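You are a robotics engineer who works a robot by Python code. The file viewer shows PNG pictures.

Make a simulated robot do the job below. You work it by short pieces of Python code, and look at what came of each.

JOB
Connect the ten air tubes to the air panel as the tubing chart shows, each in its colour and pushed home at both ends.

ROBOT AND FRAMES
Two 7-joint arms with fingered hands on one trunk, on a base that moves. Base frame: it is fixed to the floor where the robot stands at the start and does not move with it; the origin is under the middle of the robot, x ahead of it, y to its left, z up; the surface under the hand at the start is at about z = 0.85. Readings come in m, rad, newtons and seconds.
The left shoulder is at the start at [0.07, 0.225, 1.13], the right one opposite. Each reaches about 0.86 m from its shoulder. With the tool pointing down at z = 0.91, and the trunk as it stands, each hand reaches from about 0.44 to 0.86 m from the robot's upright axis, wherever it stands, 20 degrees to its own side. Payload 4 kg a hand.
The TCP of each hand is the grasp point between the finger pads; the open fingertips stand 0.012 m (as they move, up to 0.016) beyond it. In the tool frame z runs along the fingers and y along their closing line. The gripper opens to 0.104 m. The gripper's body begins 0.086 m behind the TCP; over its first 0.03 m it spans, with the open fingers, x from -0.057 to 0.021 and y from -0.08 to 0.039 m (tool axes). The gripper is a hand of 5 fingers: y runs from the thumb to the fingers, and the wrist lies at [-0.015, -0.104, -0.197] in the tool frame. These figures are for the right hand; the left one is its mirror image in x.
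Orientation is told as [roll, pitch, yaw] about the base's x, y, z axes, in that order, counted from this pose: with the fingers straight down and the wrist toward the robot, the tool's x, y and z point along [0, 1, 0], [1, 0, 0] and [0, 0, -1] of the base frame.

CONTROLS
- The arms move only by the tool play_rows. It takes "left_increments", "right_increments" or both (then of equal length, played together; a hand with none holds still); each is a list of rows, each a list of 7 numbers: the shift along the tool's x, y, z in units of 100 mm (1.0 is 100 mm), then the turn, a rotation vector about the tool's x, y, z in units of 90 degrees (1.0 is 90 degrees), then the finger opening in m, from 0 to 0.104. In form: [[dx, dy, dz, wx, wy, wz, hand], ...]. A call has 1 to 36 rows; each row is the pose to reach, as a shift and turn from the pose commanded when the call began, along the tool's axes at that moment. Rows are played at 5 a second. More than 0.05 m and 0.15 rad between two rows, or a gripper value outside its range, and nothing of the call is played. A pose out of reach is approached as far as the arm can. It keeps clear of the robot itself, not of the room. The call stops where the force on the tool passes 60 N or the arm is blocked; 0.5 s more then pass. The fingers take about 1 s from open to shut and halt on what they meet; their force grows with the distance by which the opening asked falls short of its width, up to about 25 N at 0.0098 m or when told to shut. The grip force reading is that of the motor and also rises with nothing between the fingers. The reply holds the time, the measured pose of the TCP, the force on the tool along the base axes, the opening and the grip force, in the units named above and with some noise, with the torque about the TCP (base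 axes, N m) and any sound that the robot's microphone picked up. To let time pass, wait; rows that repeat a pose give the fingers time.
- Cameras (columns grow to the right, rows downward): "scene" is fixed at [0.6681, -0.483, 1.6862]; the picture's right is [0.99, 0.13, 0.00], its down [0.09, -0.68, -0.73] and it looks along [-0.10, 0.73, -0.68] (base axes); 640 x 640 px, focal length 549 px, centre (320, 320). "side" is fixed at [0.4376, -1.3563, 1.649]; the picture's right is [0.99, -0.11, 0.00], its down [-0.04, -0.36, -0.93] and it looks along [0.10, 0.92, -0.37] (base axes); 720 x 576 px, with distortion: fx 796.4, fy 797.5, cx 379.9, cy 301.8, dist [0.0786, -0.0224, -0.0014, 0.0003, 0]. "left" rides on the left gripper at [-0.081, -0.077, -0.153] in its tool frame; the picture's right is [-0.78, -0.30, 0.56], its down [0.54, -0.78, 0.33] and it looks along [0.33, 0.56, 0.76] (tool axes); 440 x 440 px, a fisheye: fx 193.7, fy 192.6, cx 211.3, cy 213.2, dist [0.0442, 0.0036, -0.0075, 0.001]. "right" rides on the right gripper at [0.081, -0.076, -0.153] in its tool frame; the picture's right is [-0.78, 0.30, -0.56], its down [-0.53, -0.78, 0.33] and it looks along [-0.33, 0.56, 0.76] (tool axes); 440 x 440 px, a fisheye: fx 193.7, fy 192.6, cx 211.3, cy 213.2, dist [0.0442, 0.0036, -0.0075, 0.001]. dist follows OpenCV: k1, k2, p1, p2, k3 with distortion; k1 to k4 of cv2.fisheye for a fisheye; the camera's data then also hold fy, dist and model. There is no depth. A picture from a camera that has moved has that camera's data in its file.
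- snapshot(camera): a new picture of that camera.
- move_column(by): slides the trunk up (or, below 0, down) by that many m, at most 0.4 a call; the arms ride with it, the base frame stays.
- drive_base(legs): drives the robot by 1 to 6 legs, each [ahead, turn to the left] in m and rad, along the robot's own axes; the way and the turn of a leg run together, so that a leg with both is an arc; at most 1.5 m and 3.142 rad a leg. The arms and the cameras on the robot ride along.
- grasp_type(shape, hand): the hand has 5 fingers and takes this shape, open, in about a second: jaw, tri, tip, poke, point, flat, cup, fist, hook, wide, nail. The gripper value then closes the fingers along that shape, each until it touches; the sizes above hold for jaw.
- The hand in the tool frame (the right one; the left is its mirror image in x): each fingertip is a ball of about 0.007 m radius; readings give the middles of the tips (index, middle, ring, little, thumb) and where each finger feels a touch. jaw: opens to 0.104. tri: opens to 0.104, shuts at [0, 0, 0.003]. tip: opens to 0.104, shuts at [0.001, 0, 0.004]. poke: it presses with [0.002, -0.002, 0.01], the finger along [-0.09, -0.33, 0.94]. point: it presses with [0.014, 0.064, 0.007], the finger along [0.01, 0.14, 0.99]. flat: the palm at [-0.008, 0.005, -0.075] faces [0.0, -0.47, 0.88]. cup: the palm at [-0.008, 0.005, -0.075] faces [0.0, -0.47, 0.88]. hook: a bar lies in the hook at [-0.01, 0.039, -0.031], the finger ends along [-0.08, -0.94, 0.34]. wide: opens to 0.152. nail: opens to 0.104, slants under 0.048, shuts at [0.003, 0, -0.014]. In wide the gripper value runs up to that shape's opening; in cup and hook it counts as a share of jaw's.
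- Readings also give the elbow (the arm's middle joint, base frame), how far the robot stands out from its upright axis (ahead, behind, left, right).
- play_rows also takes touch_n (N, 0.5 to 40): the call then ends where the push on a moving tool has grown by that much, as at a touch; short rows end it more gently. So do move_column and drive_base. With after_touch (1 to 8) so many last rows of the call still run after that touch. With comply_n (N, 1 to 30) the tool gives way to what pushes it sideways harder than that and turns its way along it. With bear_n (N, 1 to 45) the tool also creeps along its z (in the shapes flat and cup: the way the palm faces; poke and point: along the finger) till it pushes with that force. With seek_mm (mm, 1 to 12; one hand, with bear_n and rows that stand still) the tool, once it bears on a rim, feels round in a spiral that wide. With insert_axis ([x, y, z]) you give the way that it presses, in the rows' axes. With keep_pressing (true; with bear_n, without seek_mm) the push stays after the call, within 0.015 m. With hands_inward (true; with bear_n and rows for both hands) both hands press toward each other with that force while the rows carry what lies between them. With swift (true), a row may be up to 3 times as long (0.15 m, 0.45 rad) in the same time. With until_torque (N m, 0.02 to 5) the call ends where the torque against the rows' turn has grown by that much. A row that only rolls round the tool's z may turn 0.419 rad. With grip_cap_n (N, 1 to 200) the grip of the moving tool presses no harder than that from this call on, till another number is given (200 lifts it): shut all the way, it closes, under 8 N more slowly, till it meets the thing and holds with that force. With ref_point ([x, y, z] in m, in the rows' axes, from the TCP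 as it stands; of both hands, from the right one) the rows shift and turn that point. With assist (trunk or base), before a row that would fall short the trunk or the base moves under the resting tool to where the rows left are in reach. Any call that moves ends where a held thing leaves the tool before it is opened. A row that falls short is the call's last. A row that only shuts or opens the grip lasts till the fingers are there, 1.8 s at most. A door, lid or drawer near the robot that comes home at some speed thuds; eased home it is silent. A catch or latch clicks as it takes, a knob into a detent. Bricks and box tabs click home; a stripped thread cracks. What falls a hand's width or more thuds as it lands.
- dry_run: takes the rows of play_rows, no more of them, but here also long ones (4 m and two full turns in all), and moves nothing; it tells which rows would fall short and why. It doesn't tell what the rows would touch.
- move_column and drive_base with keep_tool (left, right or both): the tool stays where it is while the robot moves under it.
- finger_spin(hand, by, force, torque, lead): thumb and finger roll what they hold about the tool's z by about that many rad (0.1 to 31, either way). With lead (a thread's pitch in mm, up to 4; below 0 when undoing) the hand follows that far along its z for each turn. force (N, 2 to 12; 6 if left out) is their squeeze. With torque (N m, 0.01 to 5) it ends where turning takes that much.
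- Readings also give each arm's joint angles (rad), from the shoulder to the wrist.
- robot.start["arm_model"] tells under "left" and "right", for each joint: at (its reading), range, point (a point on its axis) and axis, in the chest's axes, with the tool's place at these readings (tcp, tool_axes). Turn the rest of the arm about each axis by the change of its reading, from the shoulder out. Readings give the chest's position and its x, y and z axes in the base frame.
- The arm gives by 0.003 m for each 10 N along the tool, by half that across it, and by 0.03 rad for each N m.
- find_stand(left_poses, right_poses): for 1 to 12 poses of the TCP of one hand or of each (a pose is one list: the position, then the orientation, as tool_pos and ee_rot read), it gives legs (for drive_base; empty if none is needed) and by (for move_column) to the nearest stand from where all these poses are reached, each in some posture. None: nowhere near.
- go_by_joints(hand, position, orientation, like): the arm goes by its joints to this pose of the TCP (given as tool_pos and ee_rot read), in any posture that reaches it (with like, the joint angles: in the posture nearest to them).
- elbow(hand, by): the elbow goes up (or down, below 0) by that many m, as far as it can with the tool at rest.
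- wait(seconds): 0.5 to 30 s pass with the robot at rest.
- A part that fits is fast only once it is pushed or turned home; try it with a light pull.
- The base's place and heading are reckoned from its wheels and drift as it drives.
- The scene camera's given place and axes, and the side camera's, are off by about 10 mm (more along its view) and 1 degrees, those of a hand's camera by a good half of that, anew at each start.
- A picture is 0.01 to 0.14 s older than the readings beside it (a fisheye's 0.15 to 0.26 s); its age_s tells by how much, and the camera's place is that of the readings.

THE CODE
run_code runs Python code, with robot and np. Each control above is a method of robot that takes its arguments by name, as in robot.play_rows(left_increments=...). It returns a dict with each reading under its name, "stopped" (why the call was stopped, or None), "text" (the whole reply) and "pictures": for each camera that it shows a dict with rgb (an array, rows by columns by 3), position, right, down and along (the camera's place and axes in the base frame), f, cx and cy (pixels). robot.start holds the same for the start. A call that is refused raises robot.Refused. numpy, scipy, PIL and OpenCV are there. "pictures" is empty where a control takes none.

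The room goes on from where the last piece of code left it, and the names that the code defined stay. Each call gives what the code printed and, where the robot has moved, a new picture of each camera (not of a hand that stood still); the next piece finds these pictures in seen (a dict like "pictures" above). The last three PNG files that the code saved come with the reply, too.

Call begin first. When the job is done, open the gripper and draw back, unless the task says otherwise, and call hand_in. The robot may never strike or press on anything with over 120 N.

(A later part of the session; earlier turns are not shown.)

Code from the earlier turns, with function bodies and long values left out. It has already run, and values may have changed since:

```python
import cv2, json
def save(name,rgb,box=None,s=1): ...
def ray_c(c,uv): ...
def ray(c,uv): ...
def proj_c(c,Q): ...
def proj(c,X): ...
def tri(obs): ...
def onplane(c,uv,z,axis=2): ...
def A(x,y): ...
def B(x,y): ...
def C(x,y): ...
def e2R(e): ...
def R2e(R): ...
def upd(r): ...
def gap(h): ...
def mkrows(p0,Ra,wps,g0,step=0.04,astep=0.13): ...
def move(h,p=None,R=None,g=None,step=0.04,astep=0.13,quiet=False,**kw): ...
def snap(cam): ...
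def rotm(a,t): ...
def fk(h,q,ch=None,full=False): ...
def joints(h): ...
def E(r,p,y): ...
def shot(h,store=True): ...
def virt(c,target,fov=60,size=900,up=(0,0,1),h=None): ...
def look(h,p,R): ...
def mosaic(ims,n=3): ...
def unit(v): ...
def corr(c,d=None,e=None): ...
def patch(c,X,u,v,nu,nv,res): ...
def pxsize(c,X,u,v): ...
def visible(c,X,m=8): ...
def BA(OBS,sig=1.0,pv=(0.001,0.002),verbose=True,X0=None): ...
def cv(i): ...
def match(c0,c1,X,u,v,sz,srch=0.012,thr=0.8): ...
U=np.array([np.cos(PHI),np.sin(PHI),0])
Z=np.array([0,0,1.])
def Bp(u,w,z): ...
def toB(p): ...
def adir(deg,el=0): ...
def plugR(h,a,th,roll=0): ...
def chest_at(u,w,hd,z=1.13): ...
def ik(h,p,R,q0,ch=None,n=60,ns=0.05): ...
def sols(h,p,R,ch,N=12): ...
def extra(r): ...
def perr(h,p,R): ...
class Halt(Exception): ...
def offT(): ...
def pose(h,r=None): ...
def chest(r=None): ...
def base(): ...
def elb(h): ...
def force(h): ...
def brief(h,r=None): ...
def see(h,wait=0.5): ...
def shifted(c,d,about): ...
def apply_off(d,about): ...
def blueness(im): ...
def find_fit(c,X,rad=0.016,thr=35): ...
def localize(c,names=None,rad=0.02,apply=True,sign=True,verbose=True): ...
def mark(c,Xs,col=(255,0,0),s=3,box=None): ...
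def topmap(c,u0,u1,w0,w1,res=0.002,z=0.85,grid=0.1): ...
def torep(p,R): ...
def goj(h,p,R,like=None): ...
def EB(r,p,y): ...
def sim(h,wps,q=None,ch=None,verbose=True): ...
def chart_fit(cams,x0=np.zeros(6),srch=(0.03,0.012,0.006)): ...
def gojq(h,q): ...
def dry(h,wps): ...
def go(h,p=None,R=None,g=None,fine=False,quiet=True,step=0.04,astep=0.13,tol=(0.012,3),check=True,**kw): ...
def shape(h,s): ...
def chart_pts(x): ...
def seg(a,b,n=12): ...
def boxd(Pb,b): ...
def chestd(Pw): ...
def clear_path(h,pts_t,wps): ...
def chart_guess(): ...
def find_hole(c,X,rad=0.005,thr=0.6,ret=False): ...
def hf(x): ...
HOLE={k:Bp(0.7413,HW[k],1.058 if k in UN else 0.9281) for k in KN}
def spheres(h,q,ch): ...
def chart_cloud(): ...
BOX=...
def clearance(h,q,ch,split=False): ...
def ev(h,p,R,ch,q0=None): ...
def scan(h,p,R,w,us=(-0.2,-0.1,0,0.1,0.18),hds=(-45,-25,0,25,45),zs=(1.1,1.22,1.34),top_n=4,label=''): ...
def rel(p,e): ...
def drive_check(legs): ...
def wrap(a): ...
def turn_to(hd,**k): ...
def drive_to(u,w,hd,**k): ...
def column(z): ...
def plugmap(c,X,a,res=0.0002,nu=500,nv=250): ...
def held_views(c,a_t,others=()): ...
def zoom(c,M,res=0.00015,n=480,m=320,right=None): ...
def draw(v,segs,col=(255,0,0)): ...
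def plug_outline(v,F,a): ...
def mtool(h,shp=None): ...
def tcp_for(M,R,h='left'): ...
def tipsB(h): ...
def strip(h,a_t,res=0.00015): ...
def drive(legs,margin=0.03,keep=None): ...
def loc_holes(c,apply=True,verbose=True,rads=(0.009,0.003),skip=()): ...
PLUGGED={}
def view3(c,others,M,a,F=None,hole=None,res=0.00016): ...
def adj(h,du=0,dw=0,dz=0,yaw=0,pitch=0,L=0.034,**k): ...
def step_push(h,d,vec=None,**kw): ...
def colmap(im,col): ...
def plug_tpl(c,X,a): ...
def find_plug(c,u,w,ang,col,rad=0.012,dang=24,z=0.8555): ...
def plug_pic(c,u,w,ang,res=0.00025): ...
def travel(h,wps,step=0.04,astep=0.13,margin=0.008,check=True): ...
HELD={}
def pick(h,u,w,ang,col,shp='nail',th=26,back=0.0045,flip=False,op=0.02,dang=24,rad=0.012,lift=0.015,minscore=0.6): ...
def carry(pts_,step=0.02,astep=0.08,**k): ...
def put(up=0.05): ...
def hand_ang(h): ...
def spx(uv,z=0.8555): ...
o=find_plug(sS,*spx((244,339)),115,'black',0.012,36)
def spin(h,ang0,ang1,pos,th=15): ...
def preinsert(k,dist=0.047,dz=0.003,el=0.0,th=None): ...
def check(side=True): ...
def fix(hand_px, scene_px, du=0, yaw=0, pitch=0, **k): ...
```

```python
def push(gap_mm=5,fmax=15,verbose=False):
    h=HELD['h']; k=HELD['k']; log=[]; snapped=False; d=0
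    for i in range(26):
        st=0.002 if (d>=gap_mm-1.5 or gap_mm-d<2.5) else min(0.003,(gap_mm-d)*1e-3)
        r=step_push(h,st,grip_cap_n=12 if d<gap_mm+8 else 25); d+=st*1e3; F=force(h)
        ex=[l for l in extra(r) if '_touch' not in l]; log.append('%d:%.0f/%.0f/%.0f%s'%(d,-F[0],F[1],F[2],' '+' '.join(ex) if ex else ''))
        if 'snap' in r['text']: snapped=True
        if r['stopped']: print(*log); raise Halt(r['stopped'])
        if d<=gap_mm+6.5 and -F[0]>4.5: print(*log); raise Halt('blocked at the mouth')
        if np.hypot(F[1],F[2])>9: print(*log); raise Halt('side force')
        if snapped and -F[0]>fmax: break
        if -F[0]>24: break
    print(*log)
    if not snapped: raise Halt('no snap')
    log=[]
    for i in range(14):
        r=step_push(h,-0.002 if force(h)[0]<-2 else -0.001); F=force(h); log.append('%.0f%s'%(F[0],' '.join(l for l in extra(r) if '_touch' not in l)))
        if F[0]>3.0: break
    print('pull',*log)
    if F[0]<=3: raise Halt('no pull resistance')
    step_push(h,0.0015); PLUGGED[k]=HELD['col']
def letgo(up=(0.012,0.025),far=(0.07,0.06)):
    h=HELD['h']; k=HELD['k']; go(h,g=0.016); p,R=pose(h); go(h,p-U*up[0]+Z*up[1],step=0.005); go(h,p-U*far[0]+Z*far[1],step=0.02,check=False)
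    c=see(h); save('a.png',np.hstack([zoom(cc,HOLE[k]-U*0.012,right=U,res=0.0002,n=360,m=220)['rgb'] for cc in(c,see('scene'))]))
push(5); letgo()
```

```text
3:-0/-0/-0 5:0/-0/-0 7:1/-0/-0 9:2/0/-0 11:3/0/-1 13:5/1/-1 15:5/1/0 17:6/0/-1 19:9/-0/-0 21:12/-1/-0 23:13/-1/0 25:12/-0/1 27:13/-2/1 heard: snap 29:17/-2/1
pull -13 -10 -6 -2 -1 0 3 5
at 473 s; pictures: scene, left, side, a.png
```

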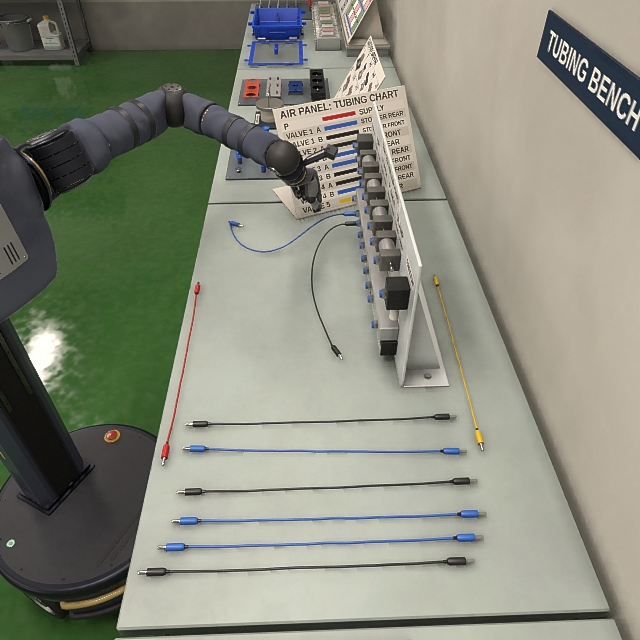

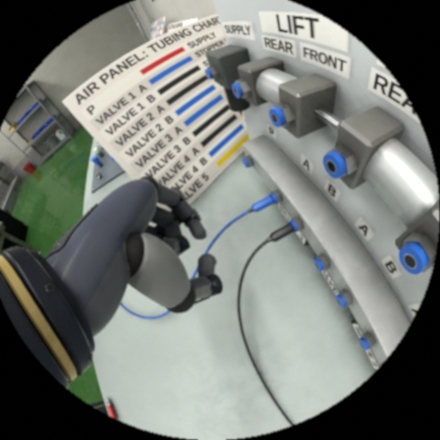

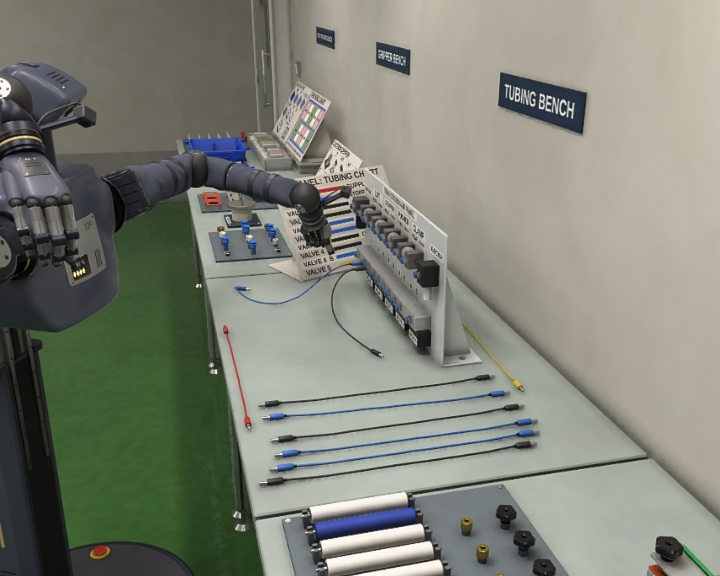

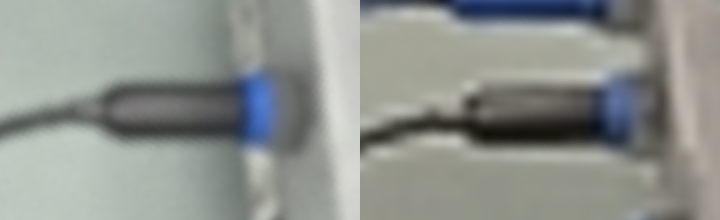

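```python
travel('left',[(Bp(0.55,0.35,1.0),plugR('left',U,20))])
go('left',g=0.02)
Rk=plugR('left',adir(180),26)
ok,q=sim('left',[(Bp(0.47,0.15,0.96),plugR('left',adir(90),20)),(tcp_for(Bp(0.44,0.041,0.9),Rk),Rk),(tcp_for(Bp(0.41,0.041,0.857),Rk),Rk)])
spin('left',0,178,Bp(0.46,0.08,0.95),th=20)
pick('left',0.405,0.041,180,'black')
```

```text
[0.47 0.15 0.96] err 0.000 margin 0.13 q [ 1.6  0.4 -1.9  1.1 -0.9  1.8  1.3] elb [0.46 0.34 1.23] wr [0.57 0.07 1.14]
[0.44 0.04 0.89] err 0.000 margin 0.28 q [ 1.5  0.6 -1.9  1.5 -0.8  0.7  2.6] elb [0.46 0.42 1.18] wr [0.54 0.15 1.06]
[0.41 0.04 0.84] err 0.000 margin 0.45 q [ 1.4  0.6 -2.   1.5 -0.8  0.6  2.6] elb [0.46 0.41 1.17] wr [0.51 0.15 1.01]
plug at [0.401  0.0454] 181.0 score 0.86
tips z [0.8585 0.8586] ['left_touch: [-, -, -, -, [0.0014, -0.0204, -0.007]]']
gap 0.0062 0.0061 gf 6.0
at 493 s; pictures: scene, left, side, pk.png
```

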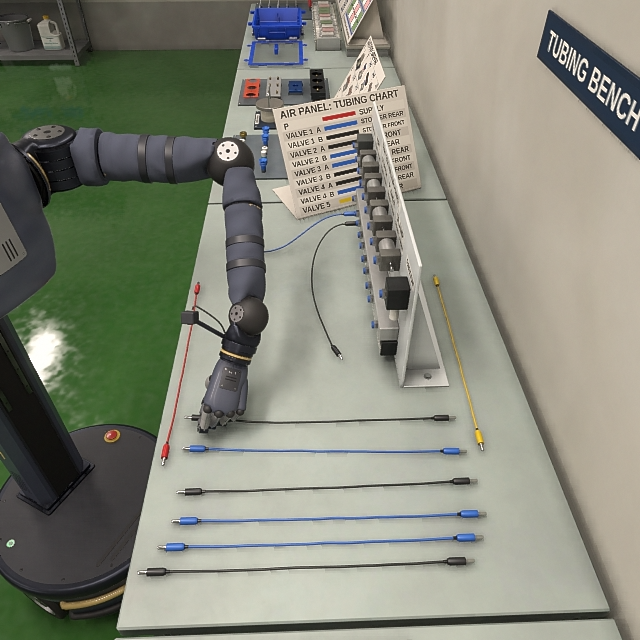

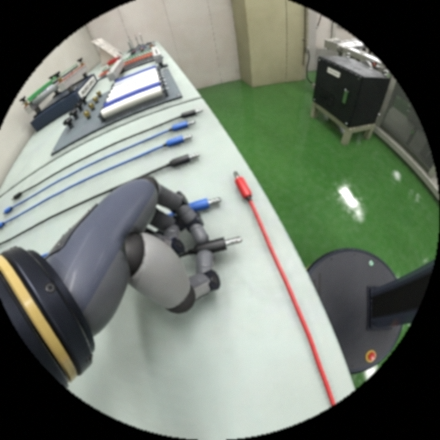

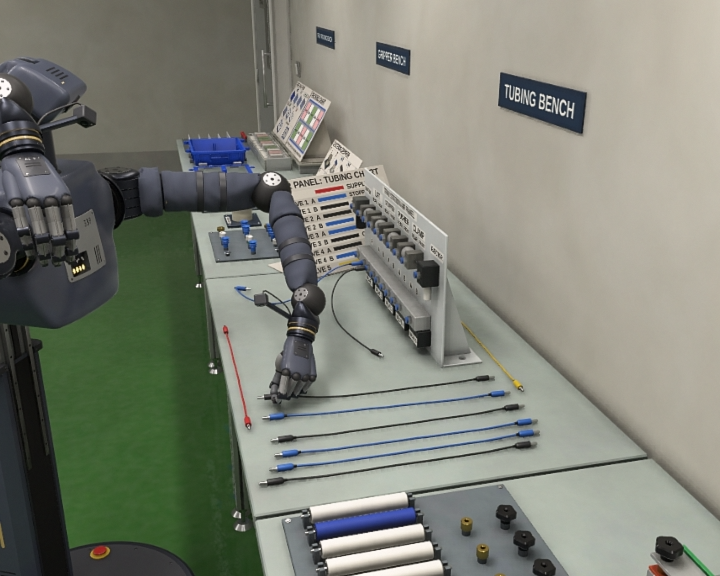

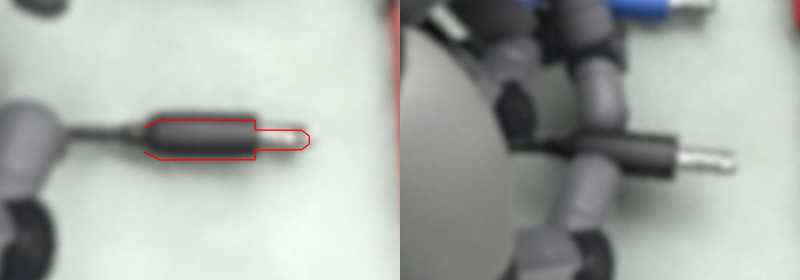

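```python
carry([(0.40,0.14,0.885,150),(0.39,0.30,0.89,110),(0.39,0.46,0.895,90),(0.40,0.58,0.905,70)])
carry([(0.48,0.57,0.93,35),(0.60,0.54,0.945,10)])
preinsert('2A')
```

```text
holes ['LF', 'SR', 'SF', '3B'] max px 0.1 dTCP mm [ 1.1 -0.5  0.5] rot deg [-0.1  -0.12  0.04]
l B [0.6982 0.5527 0.9186] F [ 0.3  0.1 -0. ] gap 0.0057 gf 6.0 elb [0.38 0.63 1.22] q [ 1.6  1.3 -2.1  1.6 -2.3  1.4 -0.4] left_touch: [[-0.0039, 0.0044, -0.0106], -, -, -, [-0.0052, -0.007, -0.0117]]
down(w,z) per view [[-0.9, -0.44], [-0.56, -0.83], [-0.35, -0.94]]
at 509 s; pictures: scene, left, side, a.png
```

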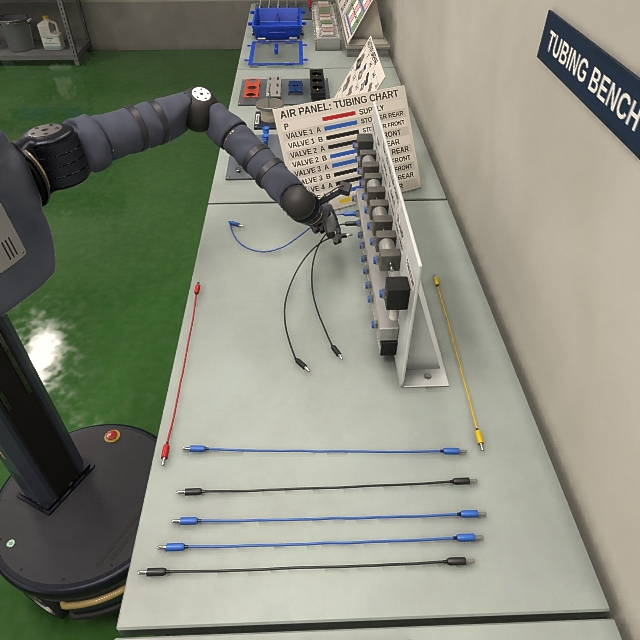

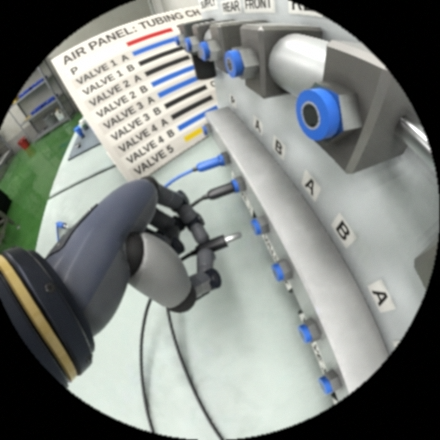

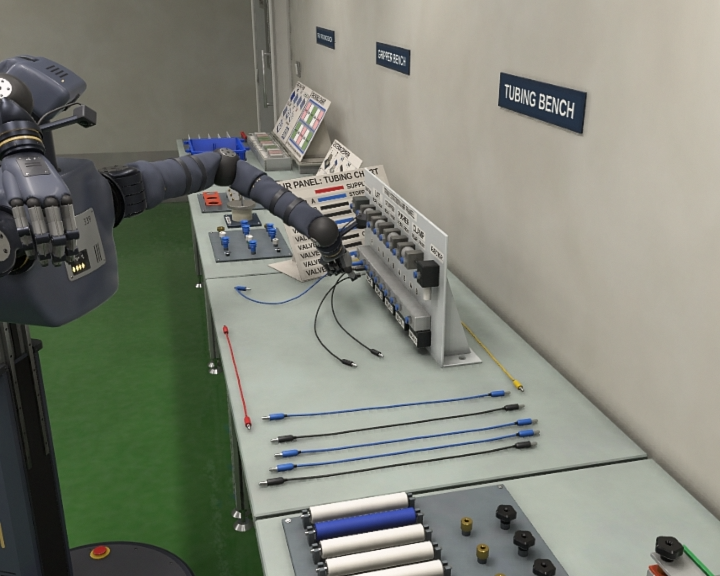

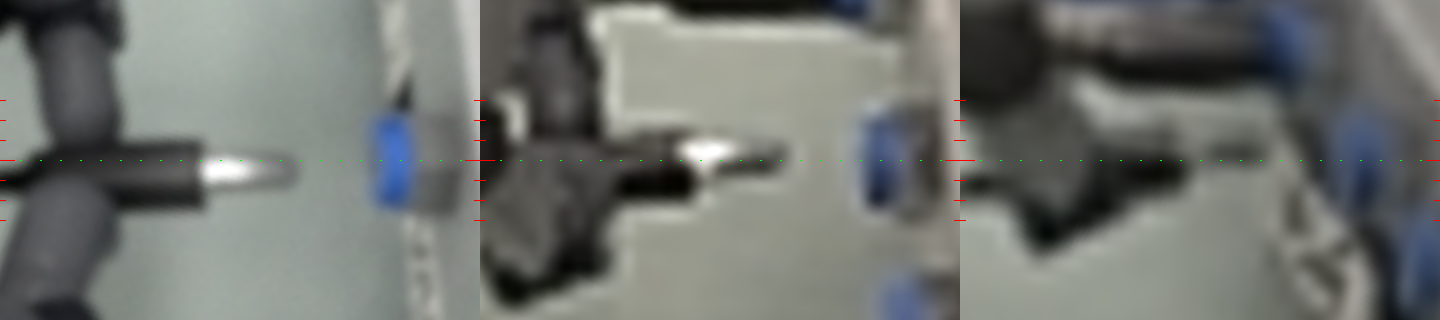

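```python
fix(8,-5,du=7,yaw=1,pitch=-5,L=0.033); check()
```

```text
fix dw,dz mm [ 2.8 -2.9]
l B [0.701  0.5535 0.919 ] F [-0.   0.1  0.1] gap 0.0047 gf 5.9 elb [0.39 0.62 1.22] q [ 1.7  1.3 -2.1  1.5 -2.2  1.4 -0.5] left_touch: [[-0.0016, 0.0039, -0.0104], -, -, -, [-0.002, -0.0074, -0.0107]]
down(w,z) per view [[-0.9, -0.43], [-0.56, -0.83], [-0.35, -0.94]]
at 510 s; pictures: scene, left, side, a.png
```

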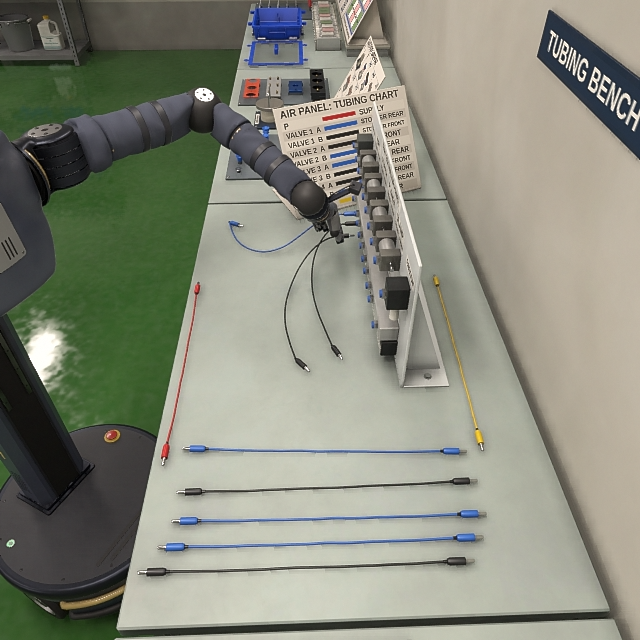

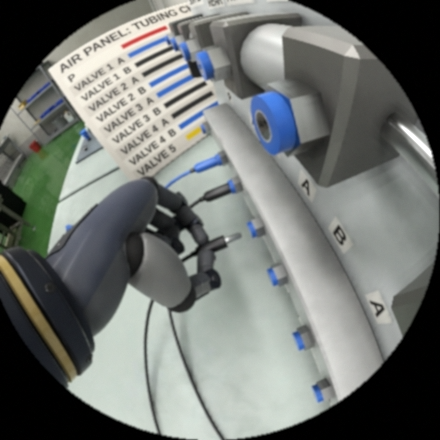

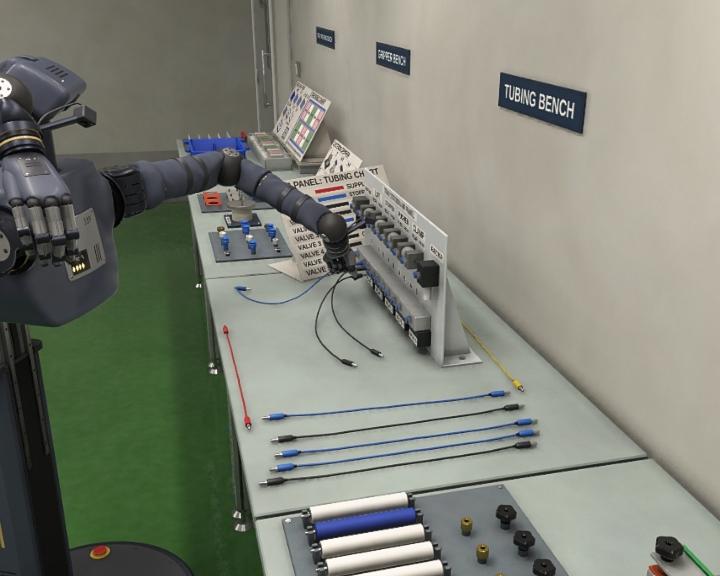

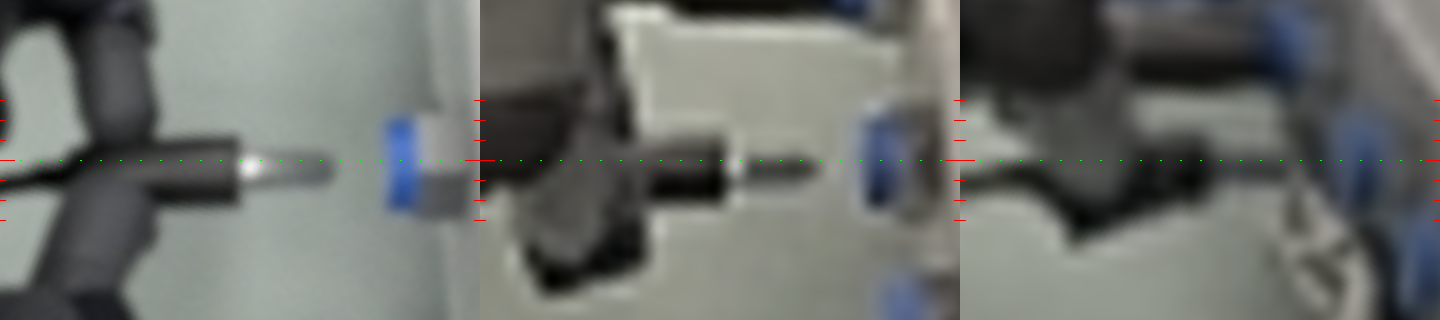

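```python
fix(5,7,du=3); push(5.5); letgo()
```

```text
fix dw,dz mm [0.4 1.1]
3:-0/-0/0 5:0/-0/-0 7:2/-0/-0 9:2/1/-1 11:3/1/-0 13:3/-0/-1 15:2/1/-0 17:6/1/-0 19:7/-0/-0 21:10/-1/-0 23:11/-1/0 25:9/0/-0 heard: snap 27:13/0/-1 29:16/-1/0
pull -13 -10 -5 -3 0 2 4
at 533 s; pictures: scene, left, side, a.png
```

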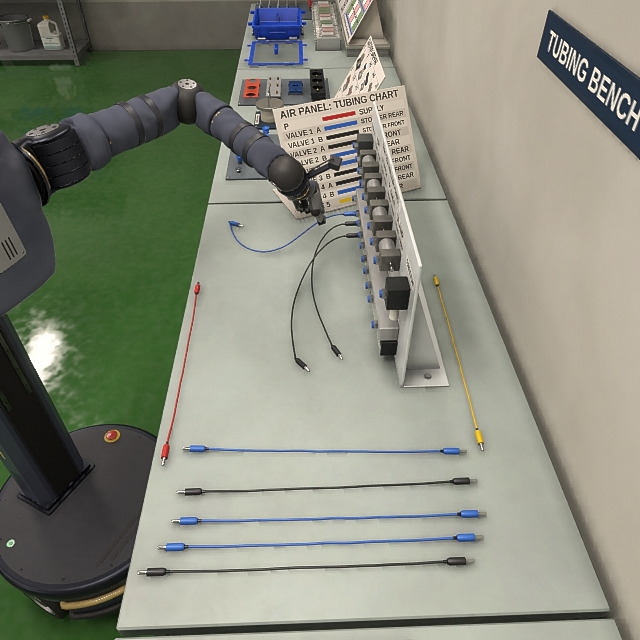

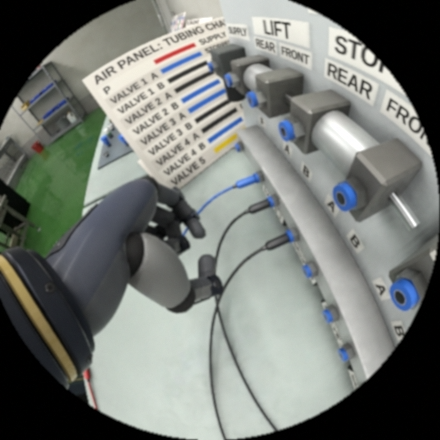

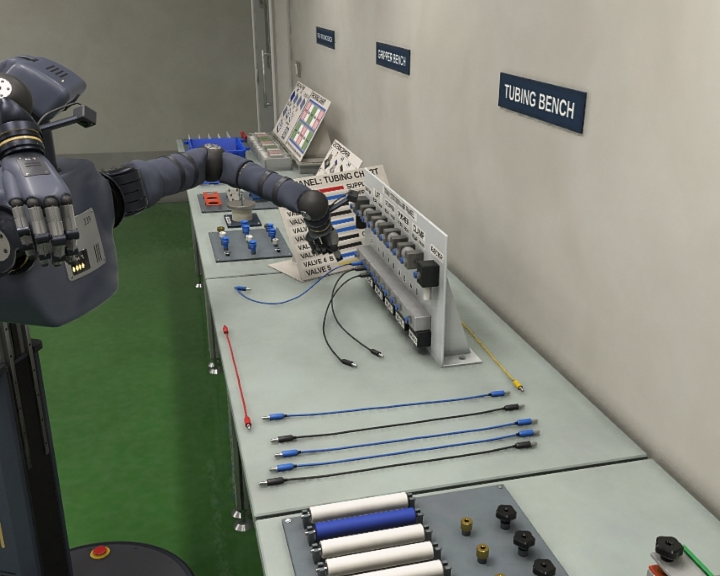

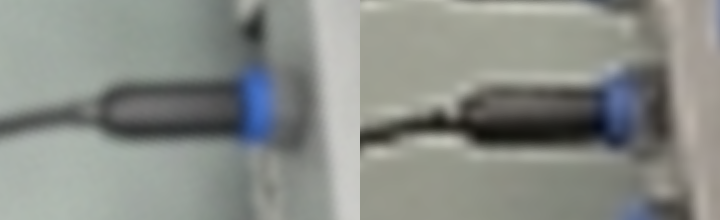

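```python
go('left',g=0.02)
spin('left',0,90,Bp(0.40,0.40,0.96),th=20)
pick('left',0.347,0.445,91,'red')
```

```text
plug at [0.3466 0.4442] 90.0 score 0.99
tips z [0.8579 0.8584] ['left_touch: [-, -, -, -, [0.0026, -0.0195, -0.008]]']
gap 0.0074 0.0069 gf 2.9
at 548 s; pictures: scene, left, side, pk.png
```

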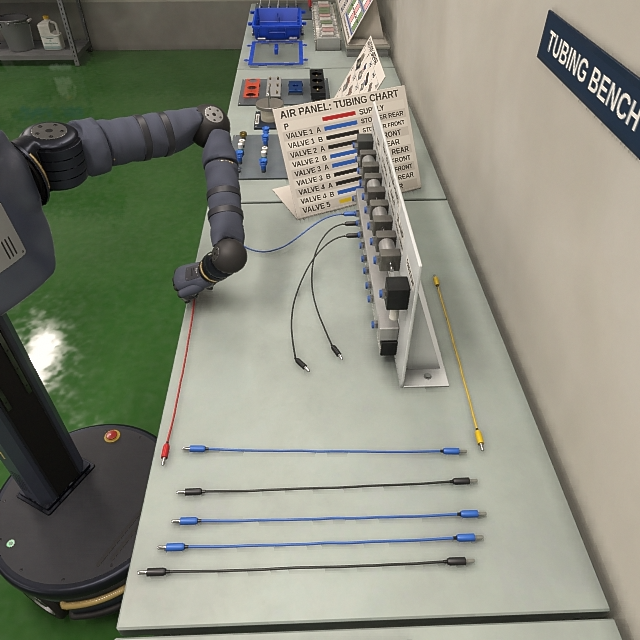

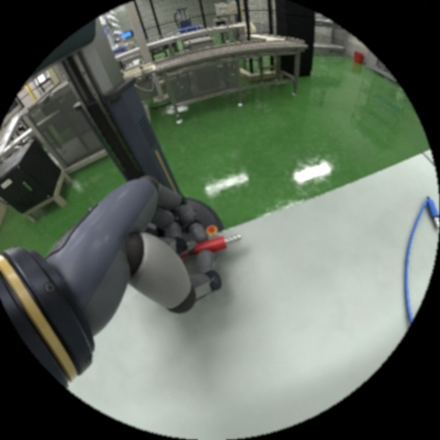

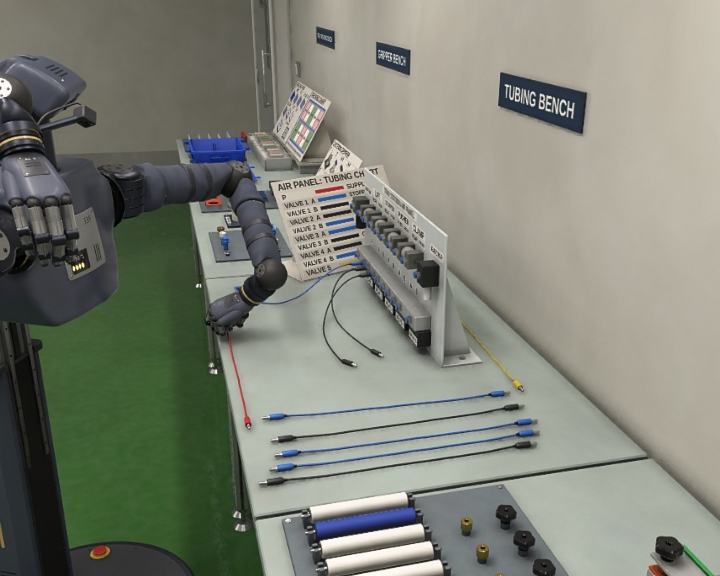

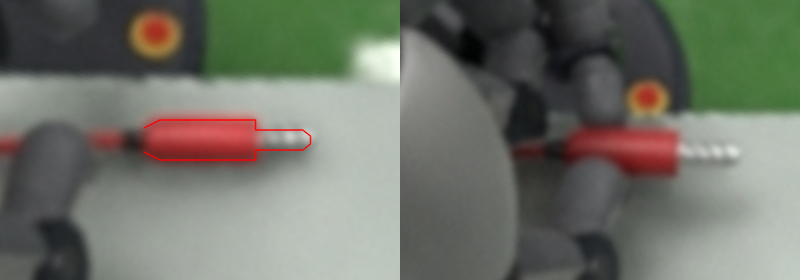

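```python
carry([(0.40,0.55,0.90,70),(0.49,0.66,0.94,35),(0.60,0.70,0.955,5)])
preinsert('P')
```

```text
holes ['SUP', 'LR'] max px 0.0 dTCP mm [ 0.1  1.9 -0.4] rot deg [ 0.01  0.   -0.03]
l B [0.6974 0.7291 0.9179] F [0.  0.1 0.1] gap 0.0049 gf 2.6 elb [0.32 0.69 1.21] q [ 1.4  1.6 -1.9  1.3 -2.3  1.1 -0.8] left_touch: [[-0.0001, 0.0034, -0.0103], -, -, -, [-0.0023, -0.0071, -0.0116]]
down(w,z) per view [[-0.9, -0.44], [-0.51, -0.86], [-0.32, -0.95]]
at 558 s; pictures: scene, left, side, a.png
```

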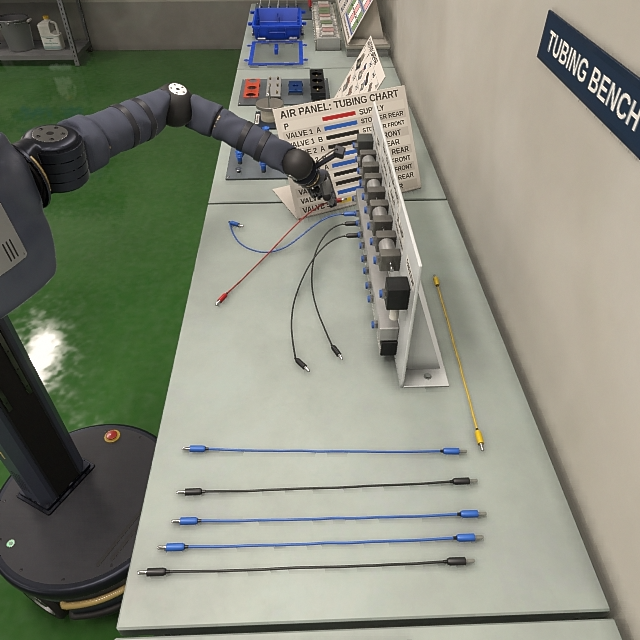

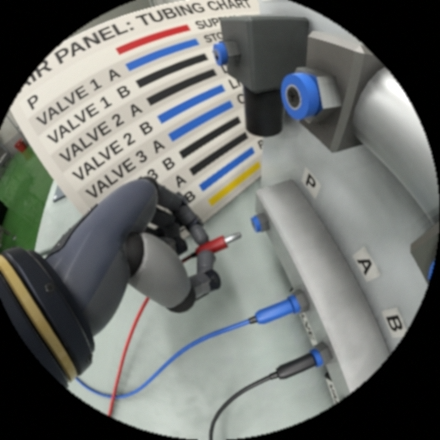

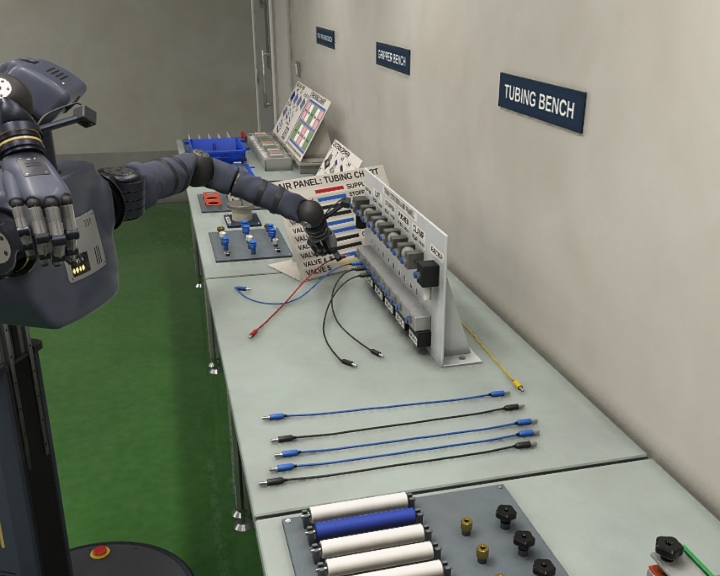

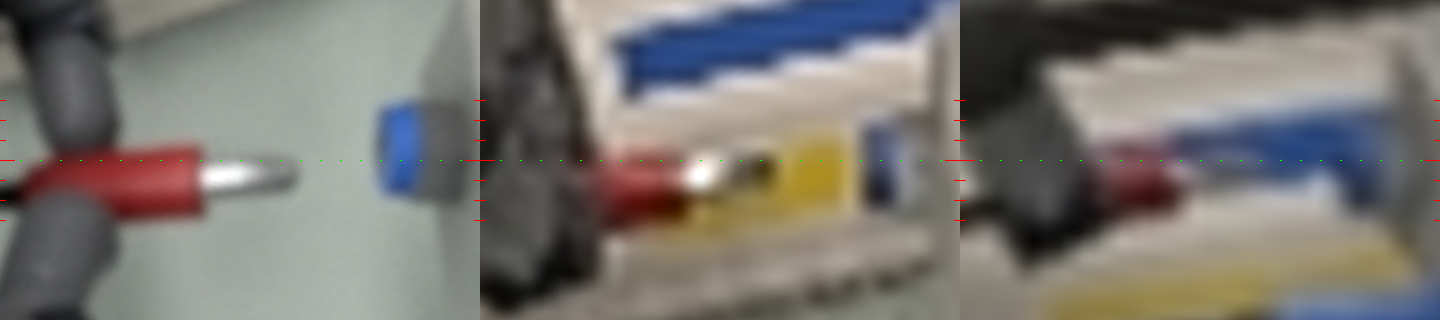

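```python
fix(25,7,du=8,yaw=0,pitch=-6,L=0.033); check()
```

```text
fix dw,dz mm [ 5.3 -1.8]
l B [0.7039 0.7321 0.9197] F [ 0.2 -0.2  0.1] gap 0.0049 gf 2.8 elb [0.33 0.67 1.21] q [ 1.4  1.5 -1.8  1.2 -2.2  1.2 -0.9] left_touch: [[-0.0012, 0.0032, -0.0099], -, -, -, [-0.0019, -0.0069, -0.0114]]
down(w,z) per view [[-0.91, -0.42], [-0.51, -0.86], [-0.32, -0.95]]
at 560 s; pictures: scene, left, side, a.png
```

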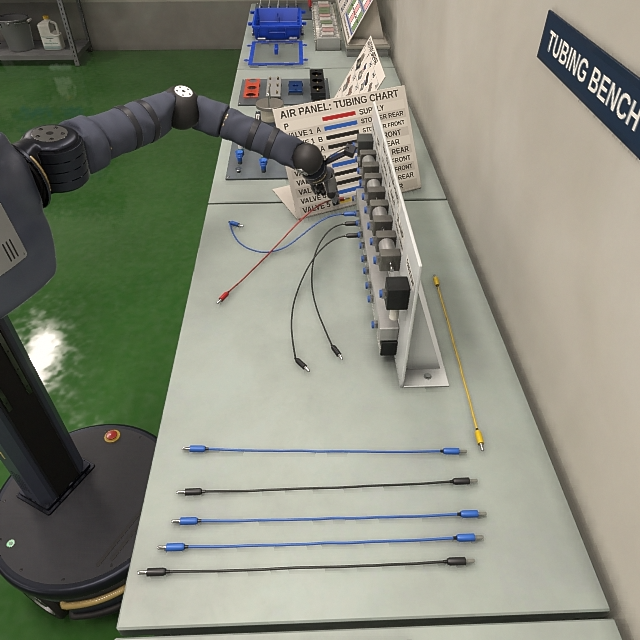

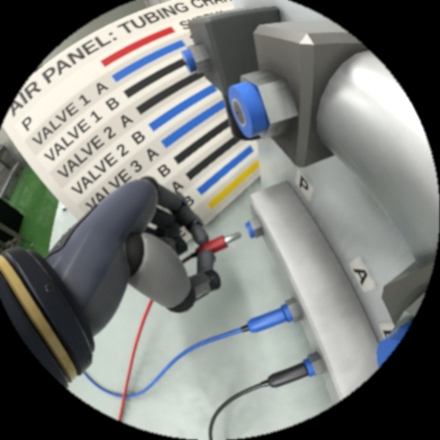

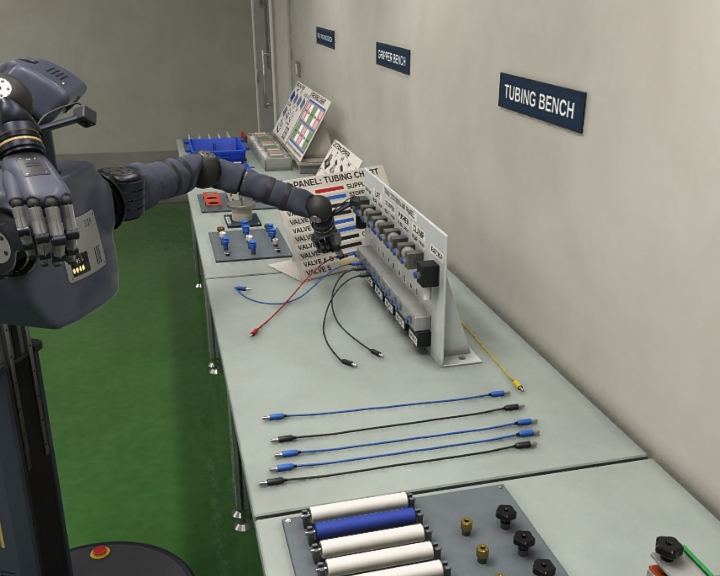

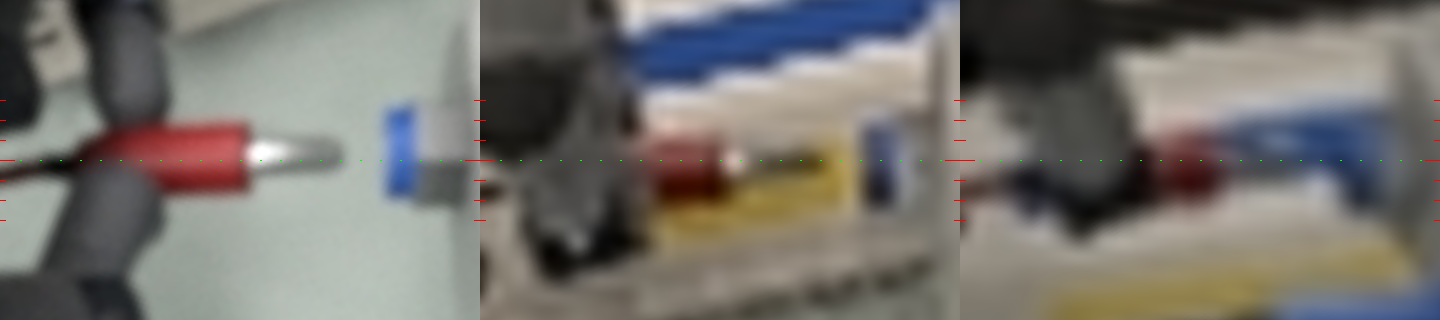

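```python
push(7); letgo(far=(0.06,0.07))
```

```text
3:-0/-0/-0 6:-0/-0/-0 8:0/-0/-0 10:1/-1/-0 12:3/-0/-1 14:4/-1/-1 16:3/-0/-0 18:5/-1/-1 20:8/-1/-0 22:10/-2/-1 24:10/-3/-1 heard: snap 26:9/-2/-2 28:14/-4/-3 30:16/-3/-1
pull -11 -7 -5 -2 2 4
at 580 s; pictures: scene, left, side, a.png
```

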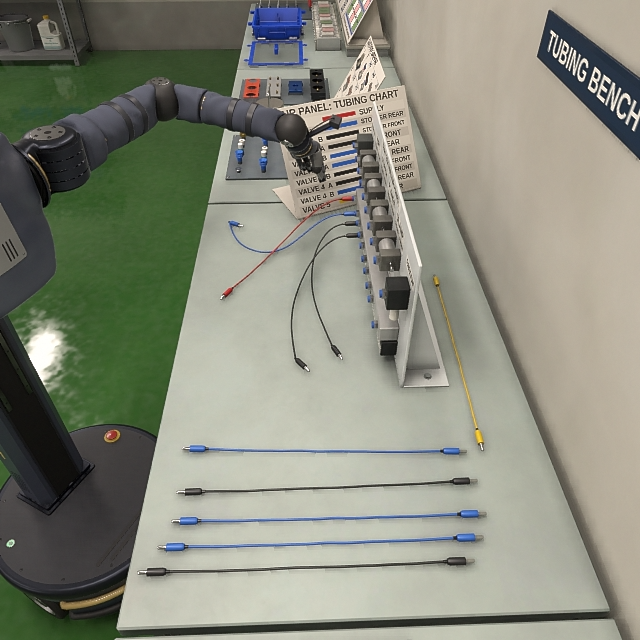

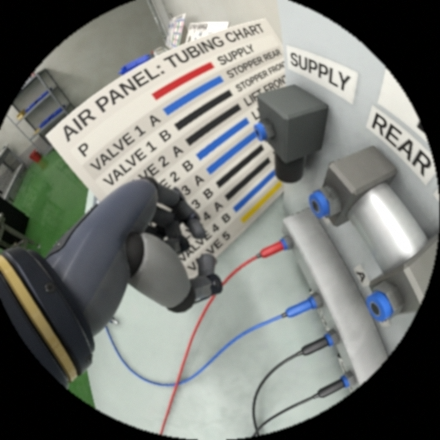

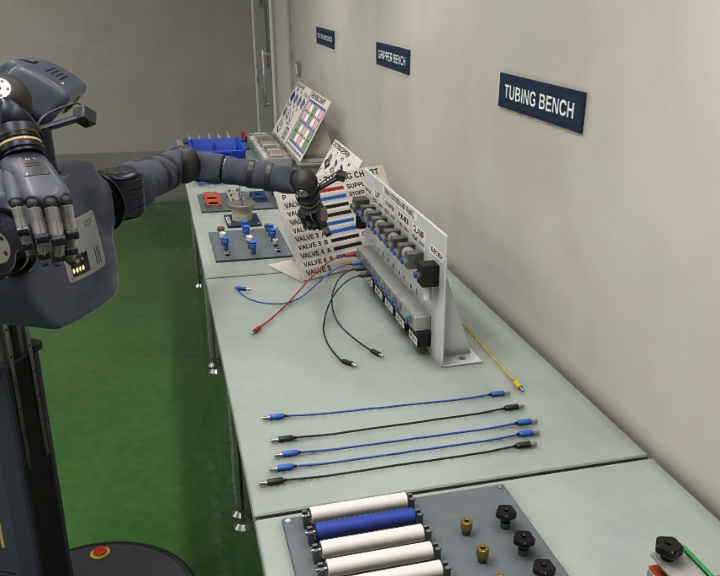

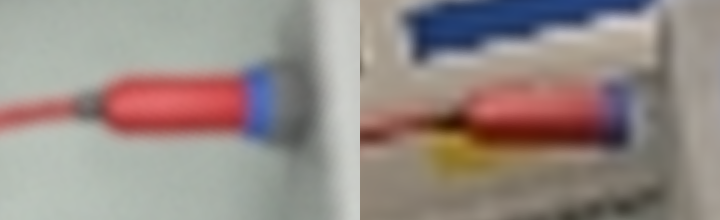

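```python
travel('left',[(Bp(0.55,0.55,1.02),plugR('left',U,20))]); go('left',g=0.02)
sS=see('scene'); o=find_plug(sS,*spx((227,292)),-120,'red',0.012,36); print(o)
Rk=plugR('left',adir(o[2]),22); pk=tcp_for(Bp(o[0],o[1],0.857),Rk)
sim('left',[(Bp(0.5,0.45,0.96),plugR('left',adir(-60),20)),(pk+Z*0.045-adir(o[2])*0.035,Rk),(pk,Rk)])
spin('left',0,o[2],Bp(o[0]+0.04,o[1],0.94),th=20)
pick('left',*o[:3],'red',th=22)
```

```text
(0.4229987086934694, 0.4296011680106263, -115.0, 0.9756158590316772)
[0.5  0.45 0.96] err 0.000 margin 0.05 q [ 0.8  1.9 -1.2  2.5 -2.6  1.  -0.9] elb [0.24 0.71 1.28] wr [0.37 0.47 1.14]
[0.44 0.46 0.89] err 0.000 margin 0.08 q [ 0.5  2.  -1.4  2.2 -2.1 -0.1 -2.3] elb [0.25 0.7  1.32] wr [0.38 0.58 1.07]
[0.42 0.43 0.84] err 0.000 margin 0.33 q [ 1.3  1.9 -2.1  2.2 -2.4  0.1 -2.2] elb [0.22 0.73 1.23] wr [0.36 0.55 1.02]
Traceback (most recent call last):
  File "code75", line 7, in <module>
    pick('left',*o[:3],'red',th=22)
    ~~~~^^^^^^^^^^^^^^^^^^^^^^^^^^^
  File "code59", line 9, in pick
    travel(h,[(tcp_for(X+Z*0.045-a*0.035,R,h),R)])
    ~~~~~~^^^^^^^^^^^^^^^^^^^^^^^^^^^^^^^^^^^^^^^^
  File "code58", line 38, in travel
    if not t.startswith('every row'): raise Halt('dry: '+t)
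                                      ^^^^^^^^^^^^^^^^^^^^^
Halt: dry: left hand would fall short: row 1 (row 1: joint 7 at its end (1 is at the shoulder); short by 0.012 m and 0.0 rad; another posture of the arm reaches the last pose; with assist the robot looks for a place from which the rows are in reach)
at 586 s; pictures: scene, left, side
```

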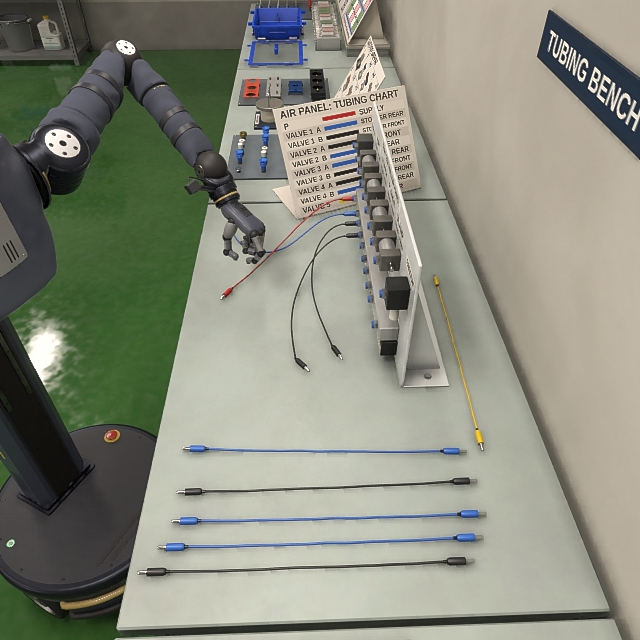

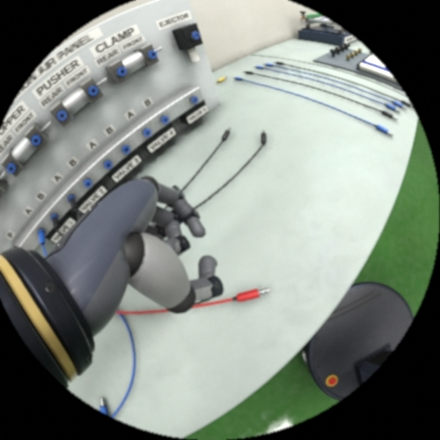

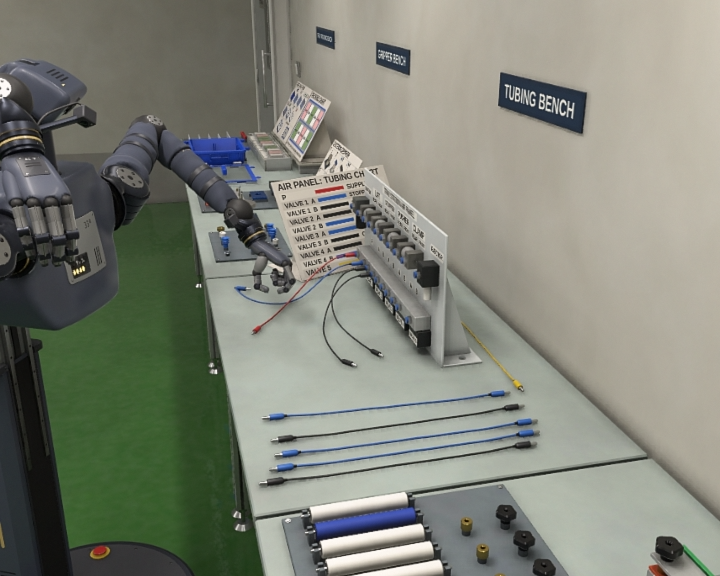

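```python
brief('left')
p,R=pose('left'); go('left',p+Z*0.03,plugR('left',adir(-90),10)); brief('left')
drive([(-0.1,0)],keep='left')
r=upd(robot.move_column(by=-0.1,keep_tool='left')); brief('left')
sim('left',[(pk+Z*0.045-adir(o[2])*0.035,Rk),(pk,Rk)]); print(dry('left',[(pk+Z*0.045-adir(o[2])*0.035,Rk),(pk,Rk)]))
```

```text
l B [0.4645 0.4295 0.9419] F [-0.4 -0.  -0.3] gap 0.0192 gf 0.1 elb [0.21 0.72 1.29] q [ 0.9  2.  -1.5  2.2 -1.5  0.3 -2.8]
l B [0.4628 0.4306 0.9714] F [-0.3  0.4 -0.3] gap 0.0192 gf 0.0 elb [0.2  0.73 1.27] q [ 1.1  2.  -1.5  2.5 -2.4  0.9 -1.7]
base [ -0.12    0.295 -29.797] 
l B [0.4643 0.4271 0.9722] F [ 0.8 -0.1 -0.5] gap 0.0192 gf 0.0 elb [0.21 0.75 1.12] q [ 1.3  1.6 -1.1  2.2 -2.   1.3 -1.9]
[0.44 0.46 0.89] err 0.000 margin 0.17 q [ 1.1  1.9 -1.4  2.1 -1.4  0.6 -2.8] elb [0.15 0.77 1.16] wr [0.38 0.58 1.07]
[0.42 0.43 0.84] err 0.000 margin 0.37 q [ 0.9  1.8 -1.3  2.1 -1.7  0.4 -2.5] elb [0.18 0.76 1.16] wr [0.36 0.55 1.02]
every row is in reach
at 593 s; pictures: scene, right, left, side
```

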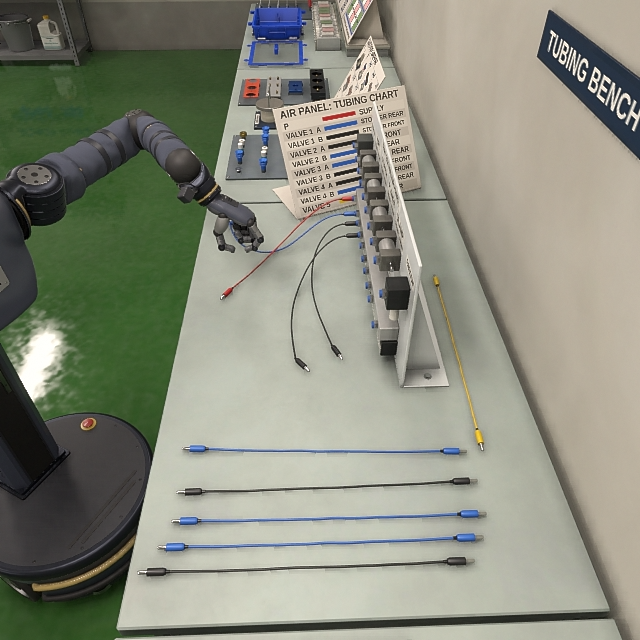

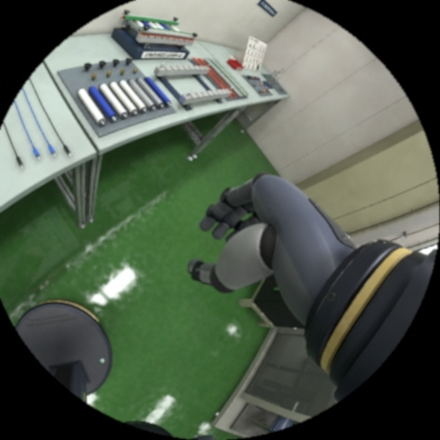

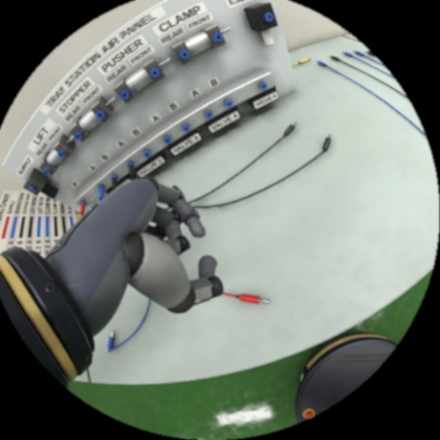

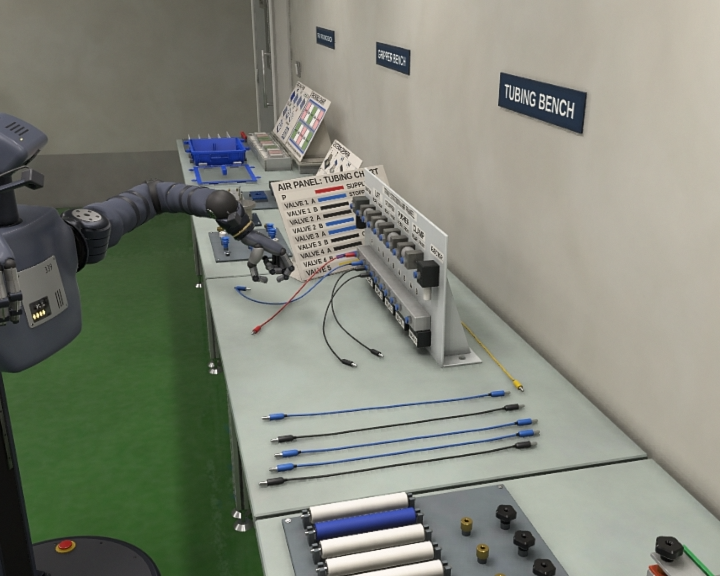

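```python
cL=localize(see('left'),sign=False)
pick('left',*o[:3],'red',th=18)
carry([(0.46,0.47,0.92,-85),(0.52,0.56,1.0,-45),(0.57,0.65,1.06,-10)])
drive([(0.18,0)],keep='left'); r=upd(robot.move_column(by=0.1,keep_tool='left'))
preinsert('SUP',dz=0.0,el=-5)
```

```text
localize n 19 inl 16 med px 0.25 shift mm [-1.1 -3.7  0.1] deg 0.13
plug at [0.4192 0.4319] -122.0 score 0.99
tips z [0.8576 0.859 ] ['left_touch: [-, -, -, -, [0.0023, -0.0216, -0.0081]]']
gap 0.0067 0.0067 gf 3.0
base [  0.032   0.204 -29.206] 
loc_holes: only 0
localize n 4 inl 2 med px 0.88 shift mm [ 3.7  0.7 -0.7] deg -0.67
l B [0.6936 0.7806 1.0437] F [-0.   0.3 -0.2] gap 0.0067 gf 2.7 elb [0.33 0.68 1.23] q [ 1.3  1.8 -1.3  1.3 -2.2  1.4 -1.4] left_touch: [[-0.0021, 0.0038, -0.0126], -, -, -, [-0.0031, -0.007, -0.0136]]
down(w,z) per view [[-0.89, -0.46], [-0.43, -0.9], [-0.26, -0.97]]
at 625 s; pictures: scene, right, left, side, pk.png, a.png
```

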